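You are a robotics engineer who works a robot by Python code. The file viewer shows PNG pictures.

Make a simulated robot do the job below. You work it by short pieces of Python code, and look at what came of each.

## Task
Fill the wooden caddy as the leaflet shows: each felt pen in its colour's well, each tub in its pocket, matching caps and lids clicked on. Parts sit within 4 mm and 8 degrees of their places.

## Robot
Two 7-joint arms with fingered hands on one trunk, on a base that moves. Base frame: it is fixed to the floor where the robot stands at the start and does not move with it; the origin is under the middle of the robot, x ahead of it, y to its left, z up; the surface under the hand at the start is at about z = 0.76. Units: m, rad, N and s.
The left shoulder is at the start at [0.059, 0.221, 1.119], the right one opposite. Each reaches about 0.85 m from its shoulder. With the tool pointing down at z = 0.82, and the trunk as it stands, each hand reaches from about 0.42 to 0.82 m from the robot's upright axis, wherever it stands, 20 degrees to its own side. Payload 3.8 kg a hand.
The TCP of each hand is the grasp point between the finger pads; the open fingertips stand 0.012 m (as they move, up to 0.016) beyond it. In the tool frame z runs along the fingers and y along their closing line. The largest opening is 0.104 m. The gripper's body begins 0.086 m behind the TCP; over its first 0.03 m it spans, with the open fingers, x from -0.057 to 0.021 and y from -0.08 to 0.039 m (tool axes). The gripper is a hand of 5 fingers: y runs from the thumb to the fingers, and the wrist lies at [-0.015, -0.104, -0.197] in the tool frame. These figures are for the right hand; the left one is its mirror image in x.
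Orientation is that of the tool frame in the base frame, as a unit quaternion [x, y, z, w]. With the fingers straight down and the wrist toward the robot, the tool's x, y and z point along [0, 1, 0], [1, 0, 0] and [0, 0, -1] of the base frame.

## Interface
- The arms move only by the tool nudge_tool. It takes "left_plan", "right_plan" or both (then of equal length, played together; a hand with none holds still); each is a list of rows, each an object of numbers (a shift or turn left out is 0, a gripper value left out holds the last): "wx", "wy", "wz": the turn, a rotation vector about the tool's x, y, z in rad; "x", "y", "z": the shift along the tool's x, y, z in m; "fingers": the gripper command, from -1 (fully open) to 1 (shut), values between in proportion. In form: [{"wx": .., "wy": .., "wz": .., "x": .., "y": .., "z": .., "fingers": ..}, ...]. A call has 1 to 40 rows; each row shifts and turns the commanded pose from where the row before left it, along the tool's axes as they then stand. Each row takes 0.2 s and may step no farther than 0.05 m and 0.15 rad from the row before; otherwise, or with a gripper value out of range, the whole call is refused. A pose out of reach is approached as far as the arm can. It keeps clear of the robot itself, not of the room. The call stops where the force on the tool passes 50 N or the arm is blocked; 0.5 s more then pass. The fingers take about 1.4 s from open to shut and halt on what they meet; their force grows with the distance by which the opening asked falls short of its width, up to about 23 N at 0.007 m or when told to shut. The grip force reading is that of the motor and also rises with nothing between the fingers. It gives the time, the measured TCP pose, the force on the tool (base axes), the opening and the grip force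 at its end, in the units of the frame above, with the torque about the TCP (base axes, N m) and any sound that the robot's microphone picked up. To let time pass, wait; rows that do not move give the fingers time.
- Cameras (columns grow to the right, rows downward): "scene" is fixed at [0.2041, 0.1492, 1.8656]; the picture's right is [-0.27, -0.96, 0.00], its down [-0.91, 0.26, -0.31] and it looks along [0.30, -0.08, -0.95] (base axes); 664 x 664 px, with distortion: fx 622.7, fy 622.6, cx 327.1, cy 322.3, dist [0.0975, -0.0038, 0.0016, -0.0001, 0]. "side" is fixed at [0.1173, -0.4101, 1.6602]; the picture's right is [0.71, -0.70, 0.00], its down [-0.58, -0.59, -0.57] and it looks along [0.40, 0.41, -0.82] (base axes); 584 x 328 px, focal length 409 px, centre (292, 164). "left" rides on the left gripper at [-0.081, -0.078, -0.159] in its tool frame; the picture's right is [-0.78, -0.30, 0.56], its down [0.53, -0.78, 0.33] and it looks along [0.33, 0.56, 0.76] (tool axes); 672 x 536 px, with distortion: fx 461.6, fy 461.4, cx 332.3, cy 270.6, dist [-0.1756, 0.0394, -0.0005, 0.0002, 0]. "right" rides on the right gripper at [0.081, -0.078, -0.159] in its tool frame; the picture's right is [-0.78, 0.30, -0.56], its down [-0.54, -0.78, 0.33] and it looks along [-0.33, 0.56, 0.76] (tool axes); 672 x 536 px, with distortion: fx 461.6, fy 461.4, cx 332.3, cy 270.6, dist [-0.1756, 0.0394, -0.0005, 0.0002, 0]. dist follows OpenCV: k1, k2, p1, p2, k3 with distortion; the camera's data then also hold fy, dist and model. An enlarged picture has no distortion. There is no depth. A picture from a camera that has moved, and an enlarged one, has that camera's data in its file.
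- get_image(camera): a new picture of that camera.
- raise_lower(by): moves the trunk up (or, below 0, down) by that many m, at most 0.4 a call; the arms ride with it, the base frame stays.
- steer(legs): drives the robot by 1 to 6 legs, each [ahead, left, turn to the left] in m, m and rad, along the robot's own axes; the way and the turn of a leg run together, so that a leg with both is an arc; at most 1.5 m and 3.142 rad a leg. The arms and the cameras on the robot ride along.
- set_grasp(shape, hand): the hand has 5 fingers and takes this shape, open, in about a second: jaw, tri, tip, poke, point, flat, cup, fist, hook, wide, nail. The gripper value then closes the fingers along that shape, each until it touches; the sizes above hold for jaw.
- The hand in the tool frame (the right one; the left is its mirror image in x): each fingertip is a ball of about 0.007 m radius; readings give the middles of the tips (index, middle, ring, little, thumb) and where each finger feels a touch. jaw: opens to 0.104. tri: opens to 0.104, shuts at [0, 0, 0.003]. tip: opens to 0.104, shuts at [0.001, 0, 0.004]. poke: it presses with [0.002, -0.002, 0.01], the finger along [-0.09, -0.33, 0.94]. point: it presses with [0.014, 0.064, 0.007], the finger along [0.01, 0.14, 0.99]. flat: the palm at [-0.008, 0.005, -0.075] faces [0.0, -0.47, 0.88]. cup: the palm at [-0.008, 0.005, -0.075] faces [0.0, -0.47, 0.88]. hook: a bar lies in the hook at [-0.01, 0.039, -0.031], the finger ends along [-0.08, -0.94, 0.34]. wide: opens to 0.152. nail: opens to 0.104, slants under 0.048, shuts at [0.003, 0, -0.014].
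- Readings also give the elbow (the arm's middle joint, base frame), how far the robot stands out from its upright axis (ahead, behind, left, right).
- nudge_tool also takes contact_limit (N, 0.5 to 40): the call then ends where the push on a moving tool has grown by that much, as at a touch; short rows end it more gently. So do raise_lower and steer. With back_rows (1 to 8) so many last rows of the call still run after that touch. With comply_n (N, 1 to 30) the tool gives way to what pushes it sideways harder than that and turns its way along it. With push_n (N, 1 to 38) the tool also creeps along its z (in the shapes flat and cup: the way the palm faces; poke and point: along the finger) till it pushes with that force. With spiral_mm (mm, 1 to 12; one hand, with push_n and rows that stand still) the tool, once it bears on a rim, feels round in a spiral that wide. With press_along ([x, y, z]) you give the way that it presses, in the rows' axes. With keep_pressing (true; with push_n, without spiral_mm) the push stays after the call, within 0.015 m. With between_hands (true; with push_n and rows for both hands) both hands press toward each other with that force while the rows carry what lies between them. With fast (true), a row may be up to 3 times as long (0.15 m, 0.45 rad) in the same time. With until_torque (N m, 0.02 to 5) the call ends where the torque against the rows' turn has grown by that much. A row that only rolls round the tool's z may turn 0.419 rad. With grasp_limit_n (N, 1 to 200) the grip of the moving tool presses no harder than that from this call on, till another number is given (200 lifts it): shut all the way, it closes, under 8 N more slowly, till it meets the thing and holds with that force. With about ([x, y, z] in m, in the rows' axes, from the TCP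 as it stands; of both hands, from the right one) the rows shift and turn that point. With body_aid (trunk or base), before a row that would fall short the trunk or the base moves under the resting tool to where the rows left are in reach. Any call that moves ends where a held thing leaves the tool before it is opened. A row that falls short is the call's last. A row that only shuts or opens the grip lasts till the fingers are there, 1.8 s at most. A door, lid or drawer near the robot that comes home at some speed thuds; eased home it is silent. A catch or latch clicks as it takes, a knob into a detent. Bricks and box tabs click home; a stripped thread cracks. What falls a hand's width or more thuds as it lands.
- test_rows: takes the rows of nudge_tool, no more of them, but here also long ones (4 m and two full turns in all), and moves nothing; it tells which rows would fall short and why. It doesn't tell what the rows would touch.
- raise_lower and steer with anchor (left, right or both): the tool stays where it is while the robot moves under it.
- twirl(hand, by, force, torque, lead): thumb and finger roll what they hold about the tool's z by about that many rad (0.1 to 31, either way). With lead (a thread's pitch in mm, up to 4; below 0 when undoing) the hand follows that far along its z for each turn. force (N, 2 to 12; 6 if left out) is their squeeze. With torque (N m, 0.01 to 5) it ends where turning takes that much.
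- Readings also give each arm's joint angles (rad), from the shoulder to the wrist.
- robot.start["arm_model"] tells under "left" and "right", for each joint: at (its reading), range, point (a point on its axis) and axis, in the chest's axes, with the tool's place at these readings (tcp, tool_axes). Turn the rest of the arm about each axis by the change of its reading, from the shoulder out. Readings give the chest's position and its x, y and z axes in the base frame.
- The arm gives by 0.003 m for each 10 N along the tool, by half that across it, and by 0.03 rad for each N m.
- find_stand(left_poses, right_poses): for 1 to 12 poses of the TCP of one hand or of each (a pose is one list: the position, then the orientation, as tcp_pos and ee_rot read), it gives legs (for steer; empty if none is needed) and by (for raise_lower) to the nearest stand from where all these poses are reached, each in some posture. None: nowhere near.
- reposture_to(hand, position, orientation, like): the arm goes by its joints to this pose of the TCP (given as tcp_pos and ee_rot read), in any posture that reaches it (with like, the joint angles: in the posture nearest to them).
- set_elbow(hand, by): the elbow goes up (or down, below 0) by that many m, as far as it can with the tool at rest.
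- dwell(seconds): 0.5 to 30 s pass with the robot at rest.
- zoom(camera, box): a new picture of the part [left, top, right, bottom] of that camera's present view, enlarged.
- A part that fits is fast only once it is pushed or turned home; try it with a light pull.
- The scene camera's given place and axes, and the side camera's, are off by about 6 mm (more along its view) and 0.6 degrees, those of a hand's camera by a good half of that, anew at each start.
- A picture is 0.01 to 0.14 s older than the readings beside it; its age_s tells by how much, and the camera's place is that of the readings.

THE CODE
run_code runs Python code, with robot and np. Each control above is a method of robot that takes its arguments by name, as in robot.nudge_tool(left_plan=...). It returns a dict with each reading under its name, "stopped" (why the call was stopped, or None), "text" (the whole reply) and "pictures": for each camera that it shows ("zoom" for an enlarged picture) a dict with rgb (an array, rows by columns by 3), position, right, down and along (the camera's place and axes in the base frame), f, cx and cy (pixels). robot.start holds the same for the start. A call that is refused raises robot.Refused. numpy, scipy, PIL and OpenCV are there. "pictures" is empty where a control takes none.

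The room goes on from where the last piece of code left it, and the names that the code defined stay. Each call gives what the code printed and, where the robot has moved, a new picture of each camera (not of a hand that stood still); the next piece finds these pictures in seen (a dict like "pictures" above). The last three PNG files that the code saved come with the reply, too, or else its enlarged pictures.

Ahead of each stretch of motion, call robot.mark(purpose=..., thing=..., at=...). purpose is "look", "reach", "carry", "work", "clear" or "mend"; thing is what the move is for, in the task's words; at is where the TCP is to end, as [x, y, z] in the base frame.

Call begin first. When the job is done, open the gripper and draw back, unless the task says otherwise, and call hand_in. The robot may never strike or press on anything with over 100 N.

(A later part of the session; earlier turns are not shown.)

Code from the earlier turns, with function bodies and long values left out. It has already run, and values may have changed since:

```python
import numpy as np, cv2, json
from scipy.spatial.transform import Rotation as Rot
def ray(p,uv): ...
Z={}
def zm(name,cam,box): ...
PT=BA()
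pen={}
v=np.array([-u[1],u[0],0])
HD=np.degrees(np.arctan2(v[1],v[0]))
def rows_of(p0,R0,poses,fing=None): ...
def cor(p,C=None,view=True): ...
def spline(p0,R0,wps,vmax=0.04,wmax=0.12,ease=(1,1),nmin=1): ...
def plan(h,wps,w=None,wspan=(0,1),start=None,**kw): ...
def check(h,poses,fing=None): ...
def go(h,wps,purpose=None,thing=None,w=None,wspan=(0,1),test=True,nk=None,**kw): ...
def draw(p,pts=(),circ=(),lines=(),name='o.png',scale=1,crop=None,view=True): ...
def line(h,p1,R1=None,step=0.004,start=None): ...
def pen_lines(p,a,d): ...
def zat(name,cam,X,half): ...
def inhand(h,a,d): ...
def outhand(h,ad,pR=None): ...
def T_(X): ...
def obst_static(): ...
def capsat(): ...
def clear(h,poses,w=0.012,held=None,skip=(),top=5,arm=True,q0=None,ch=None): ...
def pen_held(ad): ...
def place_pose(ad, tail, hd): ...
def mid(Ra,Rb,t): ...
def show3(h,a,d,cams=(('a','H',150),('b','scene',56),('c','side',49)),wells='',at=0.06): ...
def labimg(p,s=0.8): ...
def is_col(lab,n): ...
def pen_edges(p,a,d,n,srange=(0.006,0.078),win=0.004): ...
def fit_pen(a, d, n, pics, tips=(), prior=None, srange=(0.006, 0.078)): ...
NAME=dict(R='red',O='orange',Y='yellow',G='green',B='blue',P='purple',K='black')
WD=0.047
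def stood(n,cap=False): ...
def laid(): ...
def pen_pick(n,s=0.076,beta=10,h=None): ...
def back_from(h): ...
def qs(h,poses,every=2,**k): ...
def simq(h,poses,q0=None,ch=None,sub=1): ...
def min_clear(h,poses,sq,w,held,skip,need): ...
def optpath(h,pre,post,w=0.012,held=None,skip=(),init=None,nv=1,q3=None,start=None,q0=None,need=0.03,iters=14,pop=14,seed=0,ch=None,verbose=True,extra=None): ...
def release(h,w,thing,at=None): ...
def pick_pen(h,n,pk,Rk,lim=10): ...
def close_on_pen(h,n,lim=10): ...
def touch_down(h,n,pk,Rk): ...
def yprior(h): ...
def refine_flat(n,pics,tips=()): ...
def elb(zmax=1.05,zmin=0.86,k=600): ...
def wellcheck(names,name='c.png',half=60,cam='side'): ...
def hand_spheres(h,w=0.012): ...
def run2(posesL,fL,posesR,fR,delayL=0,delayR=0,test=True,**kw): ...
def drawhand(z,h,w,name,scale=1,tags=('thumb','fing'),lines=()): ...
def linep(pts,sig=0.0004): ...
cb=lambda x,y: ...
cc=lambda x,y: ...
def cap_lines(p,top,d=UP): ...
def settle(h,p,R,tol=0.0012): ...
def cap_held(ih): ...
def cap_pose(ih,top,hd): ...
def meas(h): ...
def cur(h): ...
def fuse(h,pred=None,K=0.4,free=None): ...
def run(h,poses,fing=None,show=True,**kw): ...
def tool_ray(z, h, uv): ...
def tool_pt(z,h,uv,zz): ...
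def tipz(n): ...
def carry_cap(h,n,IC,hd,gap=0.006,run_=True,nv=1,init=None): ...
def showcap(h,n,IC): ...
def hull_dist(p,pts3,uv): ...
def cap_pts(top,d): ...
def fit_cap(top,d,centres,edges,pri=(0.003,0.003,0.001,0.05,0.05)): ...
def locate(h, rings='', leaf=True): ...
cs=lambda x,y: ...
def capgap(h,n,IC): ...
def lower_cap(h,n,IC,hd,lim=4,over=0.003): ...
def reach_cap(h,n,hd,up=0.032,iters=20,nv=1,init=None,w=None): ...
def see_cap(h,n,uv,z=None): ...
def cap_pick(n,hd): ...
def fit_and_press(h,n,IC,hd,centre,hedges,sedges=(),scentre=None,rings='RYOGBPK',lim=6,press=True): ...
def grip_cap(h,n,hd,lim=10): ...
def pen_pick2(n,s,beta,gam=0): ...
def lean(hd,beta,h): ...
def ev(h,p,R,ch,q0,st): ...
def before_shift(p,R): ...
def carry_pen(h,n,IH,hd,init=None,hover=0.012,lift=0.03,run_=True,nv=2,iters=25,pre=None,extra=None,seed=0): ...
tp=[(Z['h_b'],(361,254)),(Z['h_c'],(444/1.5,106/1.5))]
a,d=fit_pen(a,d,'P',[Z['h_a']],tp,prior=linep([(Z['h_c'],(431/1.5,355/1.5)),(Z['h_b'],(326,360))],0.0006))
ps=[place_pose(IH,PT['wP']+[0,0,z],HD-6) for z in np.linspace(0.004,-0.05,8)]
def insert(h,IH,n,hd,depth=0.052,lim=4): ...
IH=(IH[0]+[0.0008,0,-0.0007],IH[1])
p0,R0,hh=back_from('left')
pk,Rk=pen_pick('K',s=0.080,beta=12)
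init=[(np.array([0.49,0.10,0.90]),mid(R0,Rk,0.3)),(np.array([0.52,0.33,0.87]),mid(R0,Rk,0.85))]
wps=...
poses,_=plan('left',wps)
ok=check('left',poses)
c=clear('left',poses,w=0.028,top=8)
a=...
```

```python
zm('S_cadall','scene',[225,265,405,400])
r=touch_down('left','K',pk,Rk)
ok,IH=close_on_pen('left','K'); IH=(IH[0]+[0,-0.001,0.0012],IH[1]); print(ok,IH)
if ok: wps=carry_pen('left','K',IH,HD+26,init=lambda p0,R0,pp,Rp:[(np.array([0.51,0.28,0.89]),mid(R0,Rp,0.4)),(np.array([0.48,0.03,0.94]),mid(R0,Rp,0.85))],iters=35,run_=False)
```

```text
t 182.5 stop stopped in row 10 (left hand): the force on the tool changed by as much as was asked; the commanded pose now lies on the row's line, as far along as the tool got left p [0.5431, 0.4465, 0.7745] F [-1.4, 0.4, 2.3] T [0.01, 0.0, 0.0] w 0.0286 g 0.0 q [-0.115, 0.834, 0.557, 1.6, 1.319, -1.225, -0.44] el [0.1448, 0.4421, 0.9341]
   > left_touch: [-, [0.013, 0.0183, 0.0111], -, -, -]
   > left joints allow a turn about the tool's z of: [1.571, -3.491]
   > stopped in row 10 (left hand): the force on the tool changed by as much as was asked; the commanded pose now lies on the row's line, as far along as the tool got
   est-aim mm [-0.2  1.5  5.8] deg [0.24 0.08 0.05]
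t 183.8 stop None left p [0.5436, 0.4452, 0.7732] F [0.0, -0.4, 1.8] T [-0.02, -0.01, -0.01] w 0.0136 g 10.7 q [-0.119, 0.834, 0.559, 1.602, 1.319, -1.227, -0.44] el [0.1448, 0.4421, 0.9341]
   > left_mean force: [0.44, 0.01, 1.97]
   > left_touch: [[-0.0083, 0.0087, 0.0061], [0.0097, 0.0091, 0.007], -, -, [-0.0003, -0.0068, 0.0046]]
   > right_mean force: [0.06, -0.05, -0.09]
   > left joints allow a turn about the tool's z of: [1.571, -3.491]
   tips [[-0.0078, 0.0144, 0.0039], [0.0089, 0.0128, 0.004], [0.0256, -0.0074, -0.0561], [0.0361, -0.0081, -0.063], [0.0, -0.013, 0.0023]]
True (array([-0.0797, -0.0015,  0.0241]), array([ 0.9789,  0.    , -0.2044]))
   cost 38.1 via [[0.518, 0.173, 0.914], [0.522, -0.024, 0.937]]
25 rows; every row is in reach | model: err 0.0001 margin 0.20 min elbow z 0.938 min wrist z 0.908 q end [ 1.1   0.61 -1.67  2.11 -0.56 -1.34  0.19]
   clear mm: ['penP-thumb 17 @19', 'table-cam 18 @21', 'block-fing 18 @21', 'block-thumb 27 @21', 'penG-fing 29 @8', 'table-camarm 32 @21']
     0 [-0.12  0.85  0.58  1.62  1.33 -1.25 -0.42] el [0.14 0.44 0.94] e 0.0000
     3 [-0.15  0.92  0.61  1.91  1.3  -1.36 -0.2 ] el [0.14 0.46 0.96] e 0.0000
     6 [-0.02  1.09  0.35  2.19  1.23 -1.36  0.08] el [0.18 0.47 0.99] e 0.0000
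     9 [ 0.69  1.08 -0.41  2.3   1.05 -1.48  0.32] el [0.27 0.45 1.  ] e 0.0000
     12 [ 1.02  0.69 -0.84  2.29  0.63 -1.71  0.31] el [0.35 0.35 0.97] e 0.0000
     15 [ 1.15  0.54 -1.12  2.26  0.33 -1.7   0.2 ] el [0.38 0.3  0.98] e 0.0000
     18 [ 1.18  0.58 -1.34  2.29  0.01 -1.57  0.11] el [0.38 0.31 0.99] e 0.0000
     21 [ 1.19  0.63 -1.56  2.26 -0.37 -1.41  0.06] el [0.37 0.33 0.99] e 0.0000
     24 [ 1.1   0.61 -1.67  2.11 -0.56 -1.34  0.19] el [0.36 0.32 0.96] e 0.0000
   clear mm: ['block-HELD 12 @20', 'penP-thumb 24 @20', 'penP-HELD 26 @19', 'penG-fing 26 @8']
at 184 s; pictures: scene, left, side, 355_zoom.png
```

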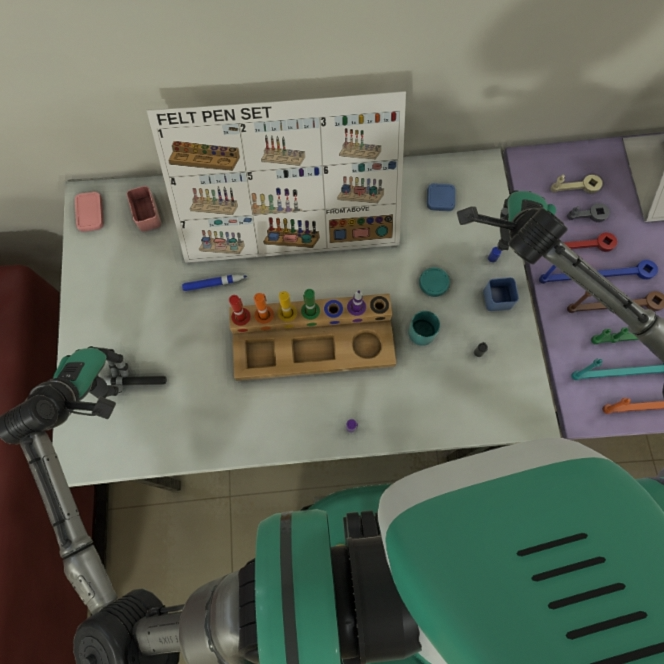

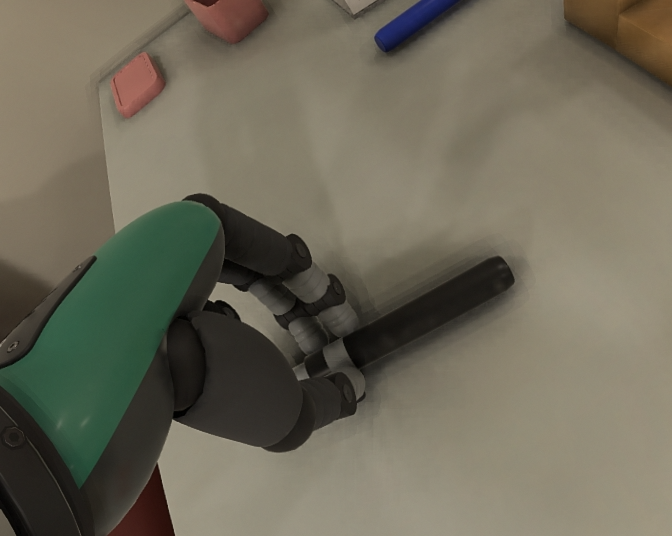

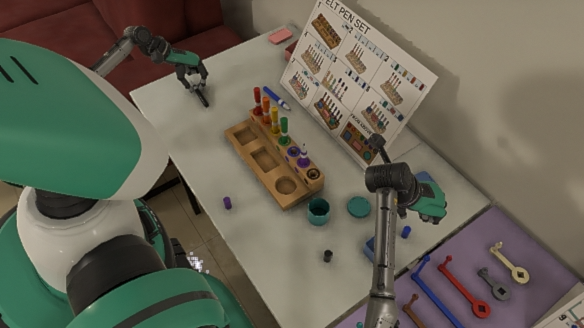

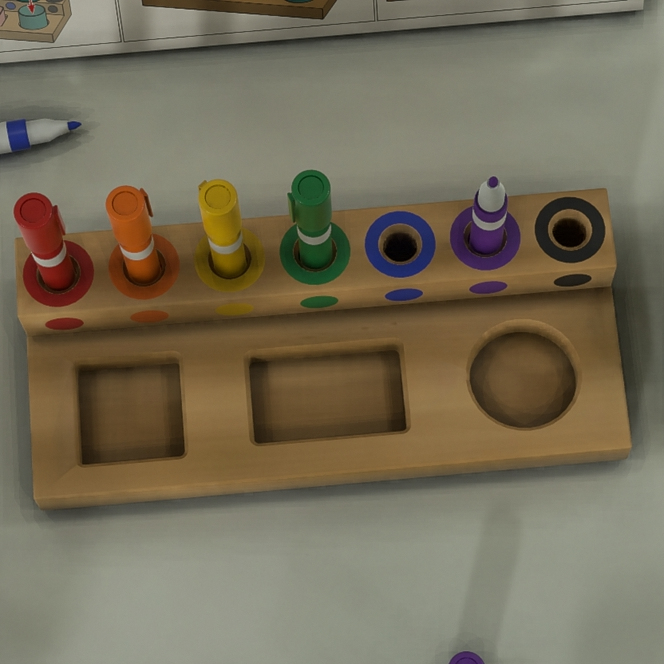

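```python
r=go('left',wps,'carry','black felt pen',test=False); show3('left',*outhand('left',IH),wells='K')
```

```text
t 189.1 stop None left p [0.5413, -0.0439, 0.9111] F [0.4, 0.1, -0.2] T [0.01, 0.01, 0.02] w 0.0107 g 10.1 q [1.136, 0.632, -1.559, 2.239, -0.429, -1.389, 0.065] el [0.3623, 0.3269, 0.9738]
   > left_touch: [[-0.0084, 0.0087, 0.0053], [0.0086, 0.0074, 0.0039], -, -, [0.0013, -0.007, 0.0046]]
   > left joints allow a turn about the tool's z of: [2.967, -2.618]
   est-aim mm [-0.8  1.7 -0.9] deg [-0.    0.01  0.06]
at 189 s; pictures: scene, left, side, a.png, b.png, c.png
```

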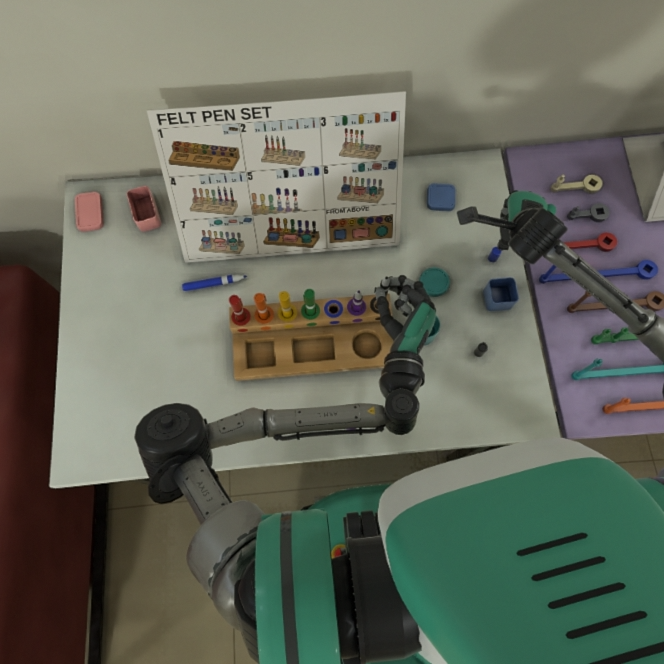

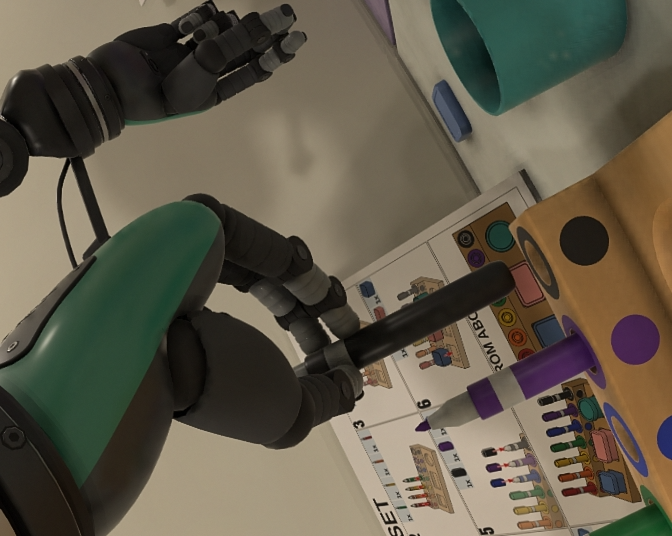

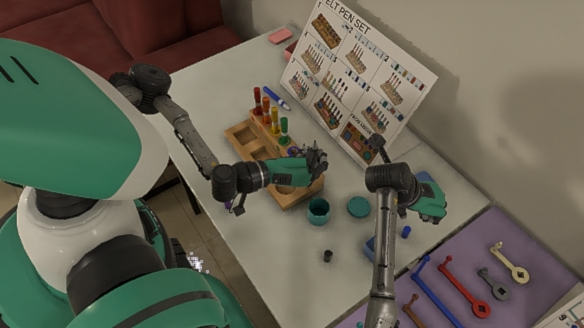

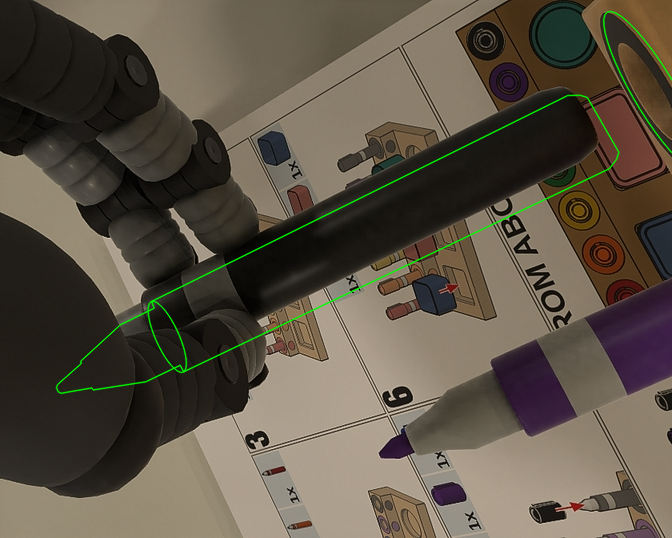

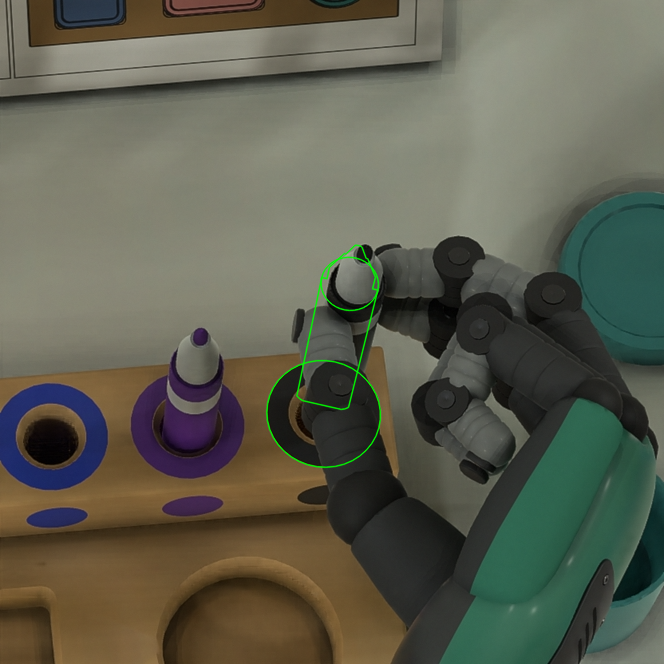

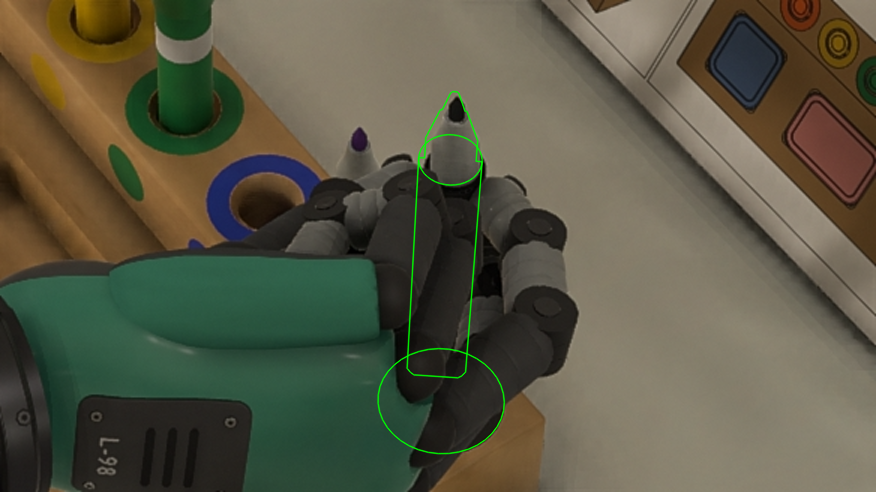

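```python
locate('left',rings='')
a,d=outhand('left',IH); tp=[(Z['h_b'],(365.5,248)),(Z['h_c'],(457.5/1.5,97/1.5))]
def tailp(p,uv,sig=0.0008):
    o,w=ray(cor(p),uv)
    return lambda aa,dd: list(((aa-o)-w*((aa-o)@w))/sig)
l1=linep([(Z['h_a'],(555,130)),(Z['h_a'],(275,271)),(Z['h_b'],(347,350))],0.0003); l2=tailp(Z['h_a'],(591,114))
a,d=fit_pen(a,d,'K',[Z['h_a']],tp,prior=lambda aa,dd:l1(aa,dd)+l2(aa,dd))
print('tail-well mm',(a-PT['wK'])*1000,'axis',d,'in hand',inhand('left',a,d)); IH=inhand('left',a,d)
for nm in 'ab': draw(Z['h_'+nm],lines=pen_lines(Z['h_'+nm],a,d),name=nm+'.png')
ps=[place_pose(IH,PT['wK']+[0,0,z],HD+26) for z in np.linspace(0.004,-0.05,8)]; check('left',ps); clear('left',ps,w=0.026)
```

```text
left [ 2.4 -1.4 -6.5] [ 0.1  -0.16  0.23] +- [0.5 0.4 0.5]
right [ 1.9 -0.8 -2.8] [-0.37 -0.46  0.21] +- [0.5 0.5 0.6]
n 390 median mm 0.09 bad [('tG', 'side', 1.8), ('lB', 'right', 1.7), ('tP', 'scene', 1.3), ('tY', 'left', 1.4), ('lT', 'right', 1.8), ('L32', 'right', 1.9)] tool []
view corr max mm 0.9
table z 0.7604 well top 0.8174 HD -9.47
   located with 12 leaf pts [] rings; TCP-reading mm [ 0.2  0.2 -0.5]
   pen fit: lines [16] max res 1.6 shift mm [-3.2 -2.7  1.3 -2.7 -1.9]
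tail-well mm [-6.4151 -0.4439 11.6319] axis [0.0343 0.0025 0.9994] in hand (array([-0.0796, -0.0003,  0.0179]), array([ 0.985 ,  0.0076, -0.1727]))
8 rows; every row is in reach | model: err 0.0000 margin 0.31 min elbow z 0.954 min wrist z 0.897 q end [ 1.05  0.62 -1.65  2.09 -0.62 -1.32  0.2 ]
   clear mm: ['table-cam 7 @7', 'penP-thumb 8 @2', 'block-fing 14 @7', 'table-camarm 21 @7', 'block-thumb 22 @7']
at 189 s; pictures: scene, side, a.png, b.png
```

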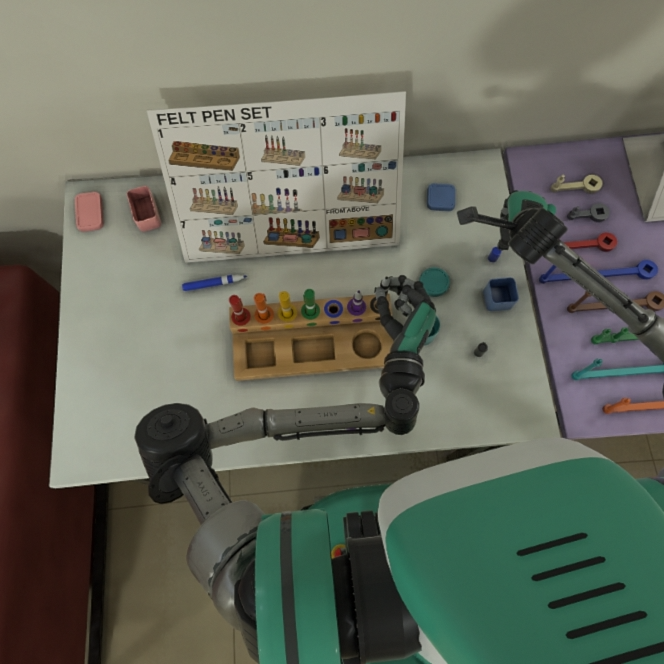

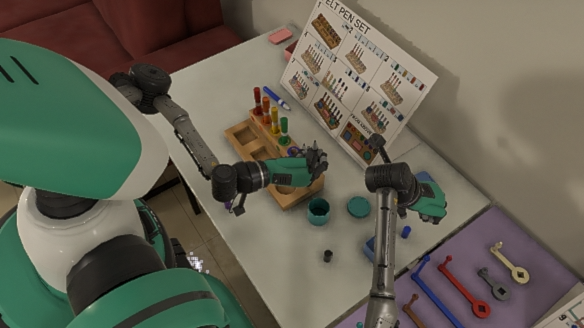

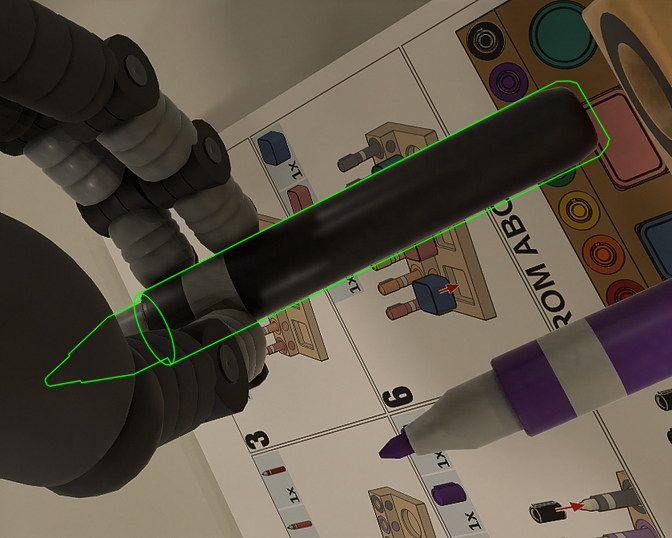

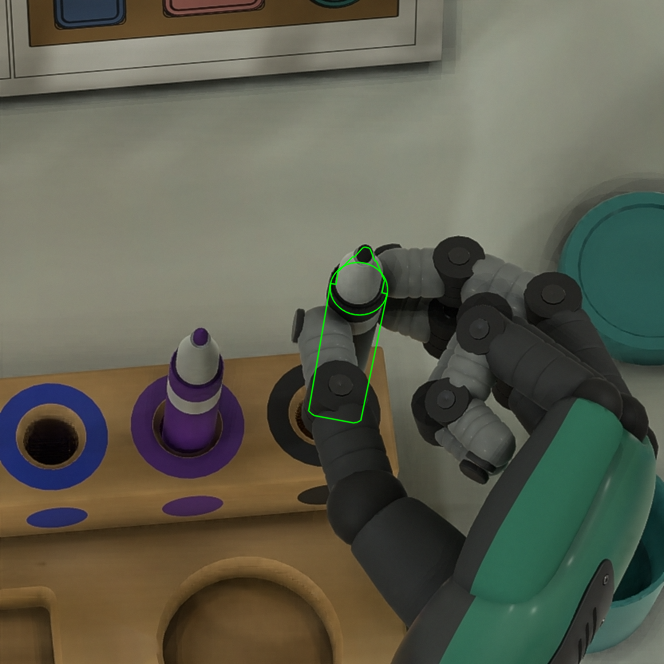

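```python
d=np.array([0.9823,0.002,-0.187]); IH=(np.array([-0.079,0.0004,0.0198]),d/np.linalg.norm(d))
r=insert('left',IH,'K',HD+26,depth=0.05)
show3('left',*outhand('left',IH),cams=(('b','scene',56),('c','side',49)),wells='K')
```

```text
t 192.7 stop stopped in row 14 (left hand): the force on the tool changed by as much as was asked; the commanded pose now lies on the row's line, as far along as the tool got left p [0.5447, -0.0449, 0.853] F [-0.8, 0.6, 2.3] T [0.01, 0.0, 0.0] w 0.0105 g 10.1 q [1.065, 0.614, -1.641, 2.108, -0.586, -1.323, 0.176] el [0.3541, 0.3274, 0.9558]
   > left_touch: [[-0.0078, 0.0073, 0.0051], [0.0089, 0.0078, 0.0042], -, -, [0.0014, -0.0065, 0.0044]]
   > left joints allow a turn about the tool's z of: [2.967, -2.618]
   > stopped in row 14 (left hand): the force on the tool changed by as much as was asked; the commanded pose now lies on the row's line, as far along as the tool got
   est-aim mm [ 0.2 -0.8  4.4] deg [-0.01  0.11 -0.19]
   tail rel. well mm [  0.1  -0.8 -45.7]
at 193 s; pictures: scene, left, side, b.png, c.png
```

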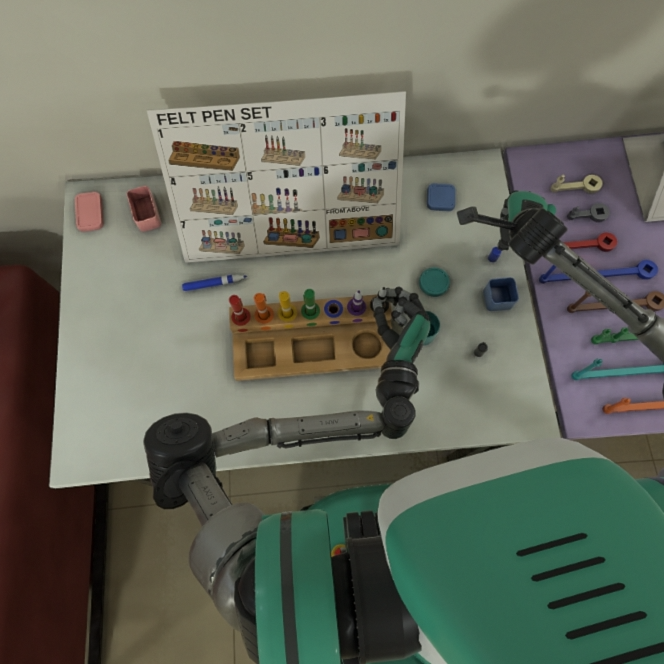

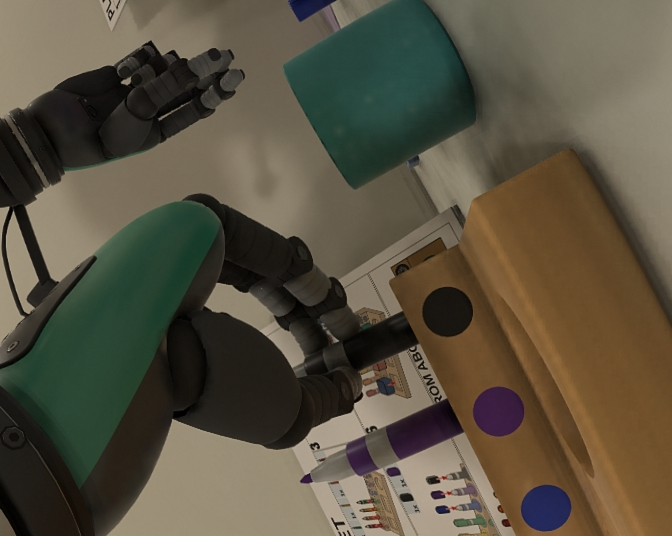

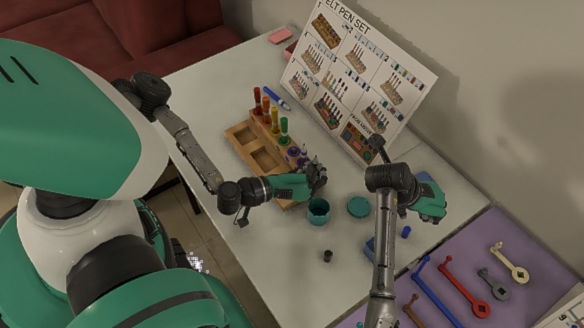

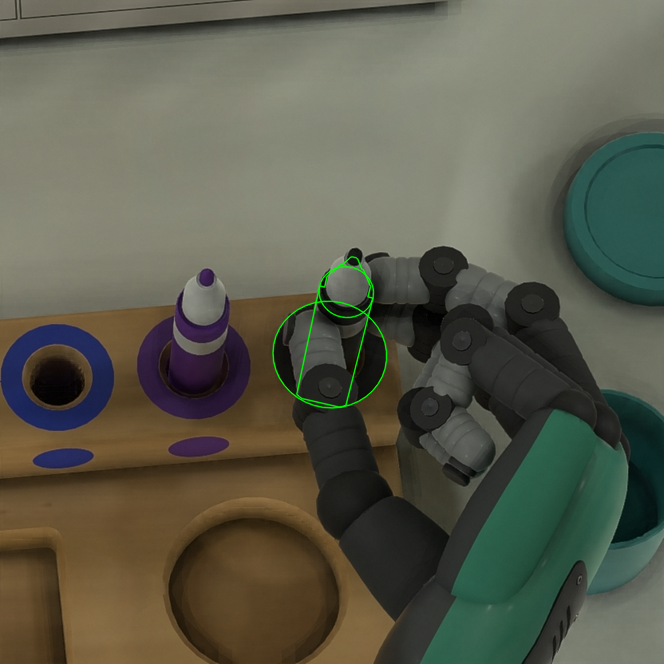

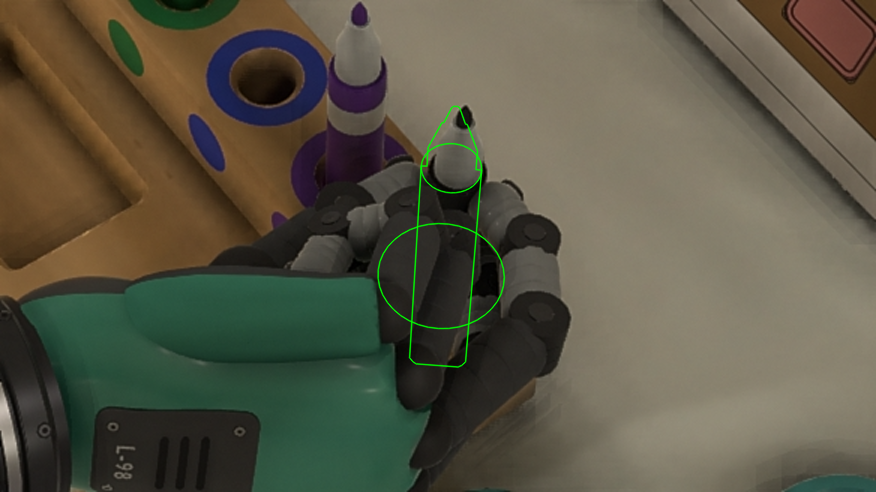

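```python
stood('K'); zm('S_b','scene',[155,225,275,345]); print(pen['B']); print(refine_flat('B',[Z['S_b'],Z['L1_tips']],[(Z['L2_b'],(497,63))])); laid()
p0,R0,hh=back_from('left'); pk,Rk=pen_pick2('B',0.078,6,2)
init=[(np.array([0.51,0.03,0.95]),mid(R0,Rk,0.4)),(np.array([0.62,0.20,0.96]),mid(R0,Rk,0.9))]
wps=optpath('left',[(p0-hh*0.03+[0,0,0.02],R0)],[(pk+[0,0,0.07],Rk),(pk+[0,0,0.025],Rk)],w=0.028,init=init,iters=35,extra=elb(1.03))
poses,_=plan('left',wps); ok=check('left',poses); c=clear('left',poses,w=0.026,top=8); qs('left',poses,3); clear('left',[(pk,Rk)],w=0.028,arm=False,top=7)
qe=simq('left',poses+[(pk,Rk)])[-1][0]; d=(pen['B'][1]-pen['B'][0])/0.125; ihB=(Rk.T@(pen['B'][0]-pk),Rk.T@d)
pp,Rp=place_pose(ihB,PT['wB']+[0,0,0.012],HD-2); pi,_=place_pose(ihB,PT['wB']-[0,0,WD],HD-2)
w2=optpath('left',[(pk+[0,0,0.07],Rk)],[(pp+[0,0,0.03],Rp),(pp,Rp),(pi,Rp)],held=pen_held(ihB),init=[(np.array([0.67,0.17,0.95]),mid(Rk,Rp,0.3)),(np.array([0.60,0.07,1.0]),mid(Rk,Rp,0.8))],iters=35,start=(pk,Rk),q0=qe,skip=('penB',))
ps,_=spline(pk,Rk,w2); clear('left',ps[3:],q0=qe,top=8,w=0.021,skip=('penB',)); qs('left',ps,3,q0=qe)
print(robot.test_rows(left_plan=rows_of(*cur('left'),poses[1::2]+[(pk,Rk)]+ps[1::2]+ps[-1:]))['text'].split('\n')[0])
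```

```text
(array([0.6943, 0.3046, 0.7684]), array([0.6861, 0.1799, 0.7684]))
   pen fit: lines [24, 23] max res 0.2 shift mm [ 0.4  0.1 -0.  -0.2 -0.3]
(array([0.6945, 0.3047, 0.7684]), array([0.6867, 0.18  , 0.7684]))
   cost 30.6 via [[0.529, -0.055, 0.954], [0.666, 0.125, 0.902]]
21 rows; every row is in reach | model: err 0.0000 margin 0.23 min elbow z 0.924 min wrist z 0.911 q end [ 0.69  0.65 -0.37  1.61  0.45 -1.34  0.38]
   clear mm: ['penK-thumb 6 @0', 'penK-fing 6 @0', 'penB-fing 15 @20', 'penB-thumb 17 @20', 'penP-thumb 18 @0', 'table-cam 21 @0', 'table-fing 24 @20', 'penR-flange 24 @20']
     0 [ 1.06  0.61 -1.64  2.14 -0.59 -1.36  0.16] el [0.35 0.32 0.95] e 0.0000
     3 [ 1.08  0.53 -1.46  2.27 -0.37 -1.55  0.13] el [0.36 0.3  0.96] e 0.0000
     6 [ 1.06  0.41 -1.24  2.24 -0.19 -1.71  0.24] el [0.37 0.27 0.95] e 0.0000
     9 [ 1.01  0.38 -1.02  2.14 -0.04 -1.77  0.35] el [0.36 0.26 0.94] e 0.0000
     12 [ 0.94  0.46 -0.74  2.    0.17 -1.72  0.42] el [0.35 0.29 0.94] e 0.0000
     15 [ 0.88  0.56 -0.5   1.79  0.38 -1.61  0.41] el [0.34 0.33 0.94] e 0.0000
     18 [ 0.73  0.66 -0.36  1.65  0.48 -1.42  0.37] el [0.31 0.36 0.93] e 0.0000
     20 [ 0.69  0.65 -0.37  1.61  0.45 -1.34  0.38] el [0.3  0.36 0.92] e 0.0000
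   clear mm: ['table-fing -1 @0', 'table-thumb 1 @0', 'penB-thumb 5 @0', 'penB-fing 6 @0', 'penR-flange 11 @0', 'penY-cam 13 @0', 'leaflet-fing 18 @0']
   cost 34.6 via [[0.651, 0.087, 0.937], [0.601, 0.028, 0.968]]
   clear mm: ['penG-fing 5 @18', 'penP-thumb 7 @18', 'block-fing 15 @20', 'block-curl 17 @20', 'deck-curl 17 @20', 'deck-palm 17 @20', 'block-thumb 23 @20', 'penG-curl 30 @14']
     0 [ 0.67  0.65 -0.37  1.6   0.44 -1.32  0.38] el [0.3  0.36 0.92] e 0.0000
     3 [ 0.76  0.64 -0.32  1.76  0.47 -1.51  0.48] el [0.32 0.35 0.93] e 0.0000
     6 [ 0.67  0.52 -0.31  1.99  0.28 -1.5   0.84] el [0.3  0.33 0.91] e 0.0000
     9 [ 0.53  0.41 -0.34  2.16 -0.01 -1.4   1.16] el [0.27 0.3  0.87] e 0.0000
     12 [ 0.4   0.27 -0.42  2.22 -0.41 -1.3   1.49] el [0.23 0.26 0.85] e 0.0000
     15 [ 0.31  0.11 -0.53  2.18 -0.84 -1.25  1.86] el [0.2  0.22 0.83] e 0.0000
     18 [ 0.2   0.01 -0.62  2.13 -1.21 -1.3   2.28] el [0.16 0.19 0.83] e 0.0000
     21 [ 0.06  0.07 -0.68  1.99 -1.42 -1.31  2.76] el [0.12 0.22 0.82] e 0.0000
     23 [ 0.05  0.09 -0.68  1.9  -1.44 -1.31  2.87] el [0.12 0.22 0.83] e 0.0000
every row is in reach
at 193 s; pictures: scene, side, 373_zoom.png
```

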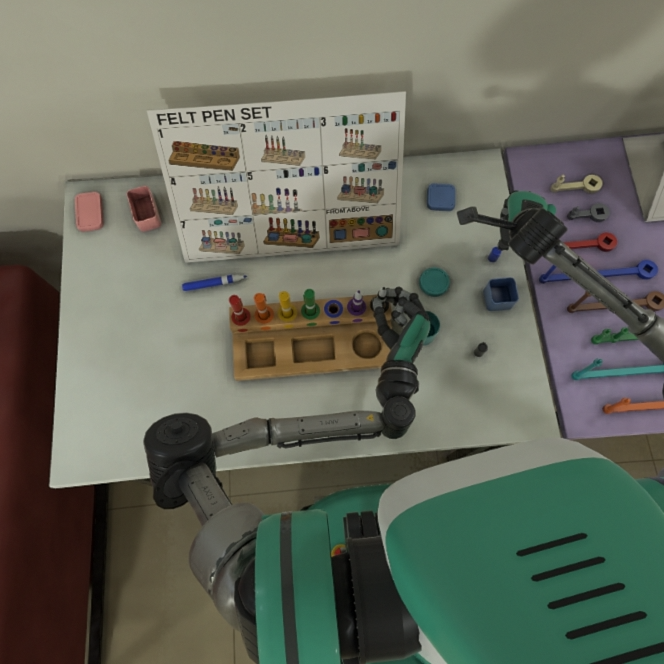

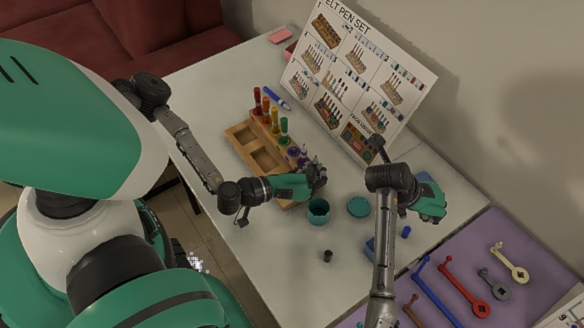

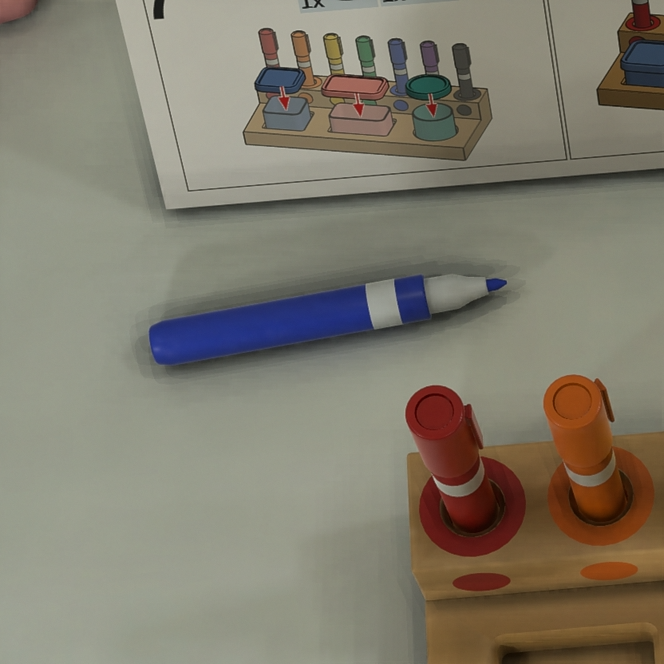

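```python
release('left',0.026,'black felt pen'); r=go('left',wps,'reach','blue felt pen',test=False,w=0.03,wspan=(0.4,0.5))
a,b=pen['B']; show3('left',a,(b-a)/0.125,cams=(('a','H',150),)); wellcheck('PK')
z=zat('D_cam','side',PT['wO']+[0,0,0.11],60); C,rr,tg=hand_spheres('left',0.03); p,R=cur('left'); draw(z,circ=[(p+R@c,r_) for c,r_,t in zip(C,rr,tg) if t in('cam','flange','wrist')],name='b.png',scale=1.5)
```

```text
opened 0.026 None None
t 198.9 stop None left p [0.6894, 0.2245, 0.7978] F [-0.9, -0.5, 0.3] T [-0.04, 0.0, -0.01] w 0.0283 g 0.1 q [0.677, 0.632, -0.351, 1.614, 0.438, -1.349, 0.358] el [0.3013, 0.3542, 0.9187]
   > left joints allow a turn about the tool's z of: [1.745, -2.094]
   est-aim mm [-0.3 -1.4 -1.7] deg [ 0.02  0.19 -0.26]
at 199 s; pictures: scene, left, side, a.png, c.png, b.png
```

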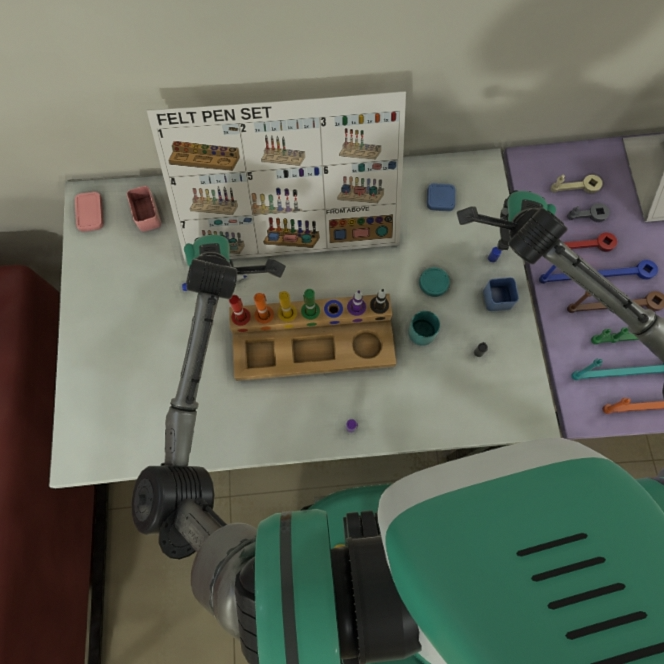

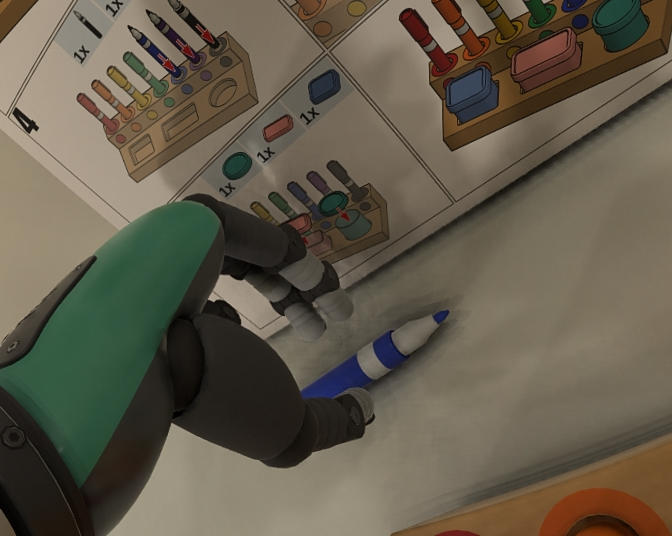

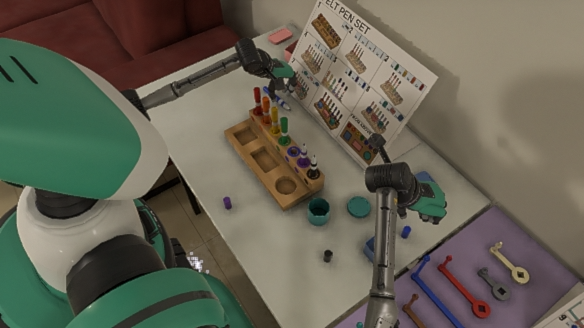

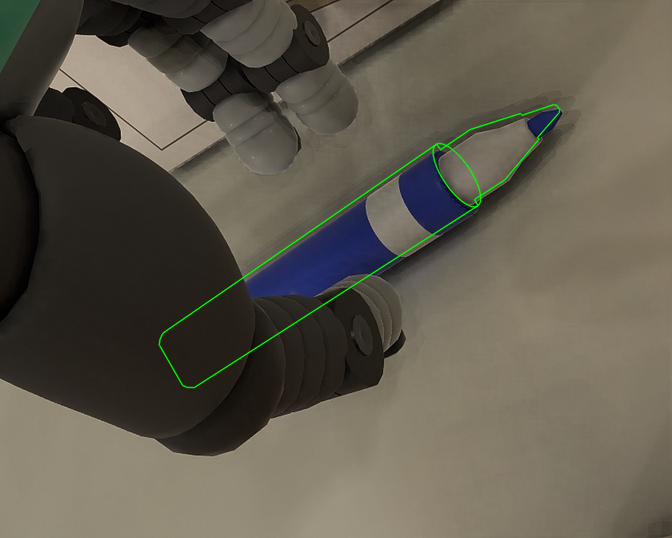

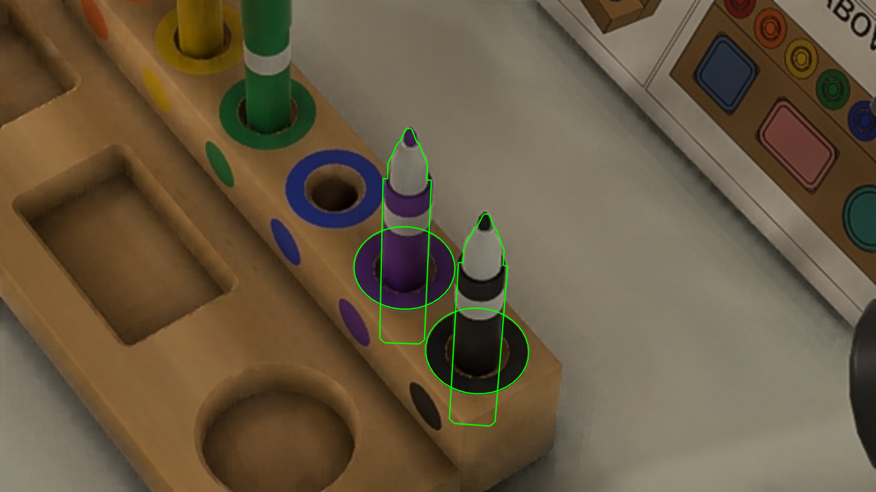

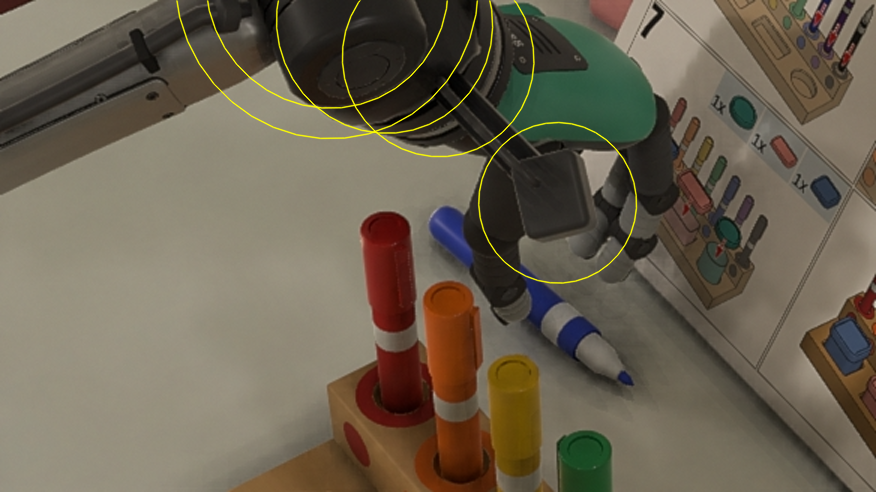

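```python
pk=pk-v*0.0008
r=touch_down('left','B',pk,Rk)
ok,IH=close_on_pen('left','B'); IH=(IH[0]+[0,0,0.001],IH[1]); print(ok,IH)
if ok: wps=carry_pen('left','B',IH,HD-2,lift=0.07,init=[w2[1],w2[2]],iters=20)
```

```text
t 201.5 stop stopped in row 11 (left hand): the force on the tool changed by as much as was asked; the commanded pose now lies on the row's line, as far along as the tool got left p [0.691, 0.2264, 0.774] F [0.6, 0.0, 1.7] T [-0.04, -0.04, 0.0] w 0.0288 g 0.1 q [0.642, 0.621, -0.356, 1.585, 0.41, -1.285, 0.37] el [0.2935, 0.349, 0.9148]
   > left_touch: [[-0.0131, 0.0221, 0.0116], -, -, -, -]
   > left joints allow a turn about the tool's z of: [1.745, -1.92]
   > stopped in row 11 (left hand): the force on the tool changed by as much as was asked; the commanded pose now lies on the row's line, as far along as the tool got
   est-aim mm [1.  0.  5.1] deg [-0.04 -0.26  0.1 ]
t 203.0 stop None left p [0.6908, 0.2261, 0.7739] F [0.3, 0.1, 1.6] T [-0.02, -0.03, 0.01] w 0.0105 g 10.3 q [0.642, 0.621, -0.356, 1.583, 0.41, -1.286, 0.368] el [0.2935, 0.349, 0.9148]
   > left_mean force: [0.25, 0.11, 1.32]
   > left_touch: [[-0.0085, 0.0073, 0.0059], [0.0084, 0.0069, 0.0047], -, -, [0.0004, -0.0096, 0.0048]]
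   > right_mean force: [-0.16, 0.11, 0.07]
   > left joints allow a turn about the tool's z of: [1.745, -1.92]
   tips [[-0.0088, 0.011, 0.0044], [0.0084, 0.0126, 0.0042], [0.0242, -0.0072, -0.0608], [0.035, -0.008, -0.0659], [-0.0004, -0.0139, 0.0028]]
True (array([ 0.0775, -0.0005,  0.0148]), array([-0.9946,  0.    , -0.1041]))
   cost 34.3 via [[0.651, 0.087, 0.937], [0.601, 0.028, 0.968]]
24 rows; every row is in reach | model: err 0.0000 margin 0.14 min elbow z 0.824 min wrist z 0.855 q end [ 0.03  0.07 -0.66  1.9  -1.46 -1.28  2.86]
   clear mm: ['penG-fing 7 @18', 'penP-thumb 11 @18', 'block-fing 15 @20', 'block-curl 17 @20', 'deck-curl 17 @20', 'deck-palm 17 @20']
     0 [ 0.66  0.63 -0.35  1.6   0.42 -1.32  0.36] el [0.3  0.35 0.92] e 0.0000
     3 [ 0.76  0.62 -0.3   1.76  0.45 -1.52  0.46] el [0.31 0.35 0.93] e 0.0000
     6 [ 0.67  0.5  -0.29  1.99  0.27 -1.51  0.81] el [0.3  0.32 0.9 ] e 0.0000
     9 [ 0.53  0.38 -0.33  2.15 -0.01 -1.41  1.12] el [0.27 0.29 0.87] e 0.0000
     12 [ 0.4   0.25 -0.4   2.22 -0.39 -1.3   1.44] el [0.23 0.26 0.85] e 0.0000
     15 [ 0.3   0.1  -0.51  2.19 -0.82 -1.24  1.81] el [0.2  0.22 0.83] e 0.0000
     18 [ 0.21 -0.02 -0.6   2.13 -1.2  -1.27  2.23] el [0.16 0.19 0.83] e 0.0000
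     21 [ 0.04  0.05 -0.66  1.99 -1.44 -1.29  2.76] el [0.12 0.21 0.82] e 0.0000
     23 [ 0.03  0.07 -0.66  1.9  -1.46 -1.28  2.86] el [0.12 0.22 0.82] e 0.0000
   clear mm: ['penG-fing 8 @18', 'block-HELD 12 @18', 'penP-thumb 19 @18', 'penG-HELD 25 @17']
t 207.9 stop None left p [0.557, 0.039, 0.9089] F [-0.2, -0.2, -0.2] T [-0.02, -0.01, 0.0] w 0.0096 g 10.0 q [0.253, 0.236, -0.84, 2.042, -1.25, -1.557, 2.733] el [0.1856, 0.2523, 0.8331]
   > left_touch: [[-0.0091, 0.0057, 0.0055], [0.0082, 0.007, 0.0045], -, -, [-0.0008, -0.0085, 0.0041]]
   > left joints allow a turn about the tool's z of: [2.967, -0.873]
   est-aim mm [ 0.5 -2.5  0.7] deg [0.12 0.03 0.14]
at 208 s; pictures: scene, left, side, a.png, b.png, c.png
```

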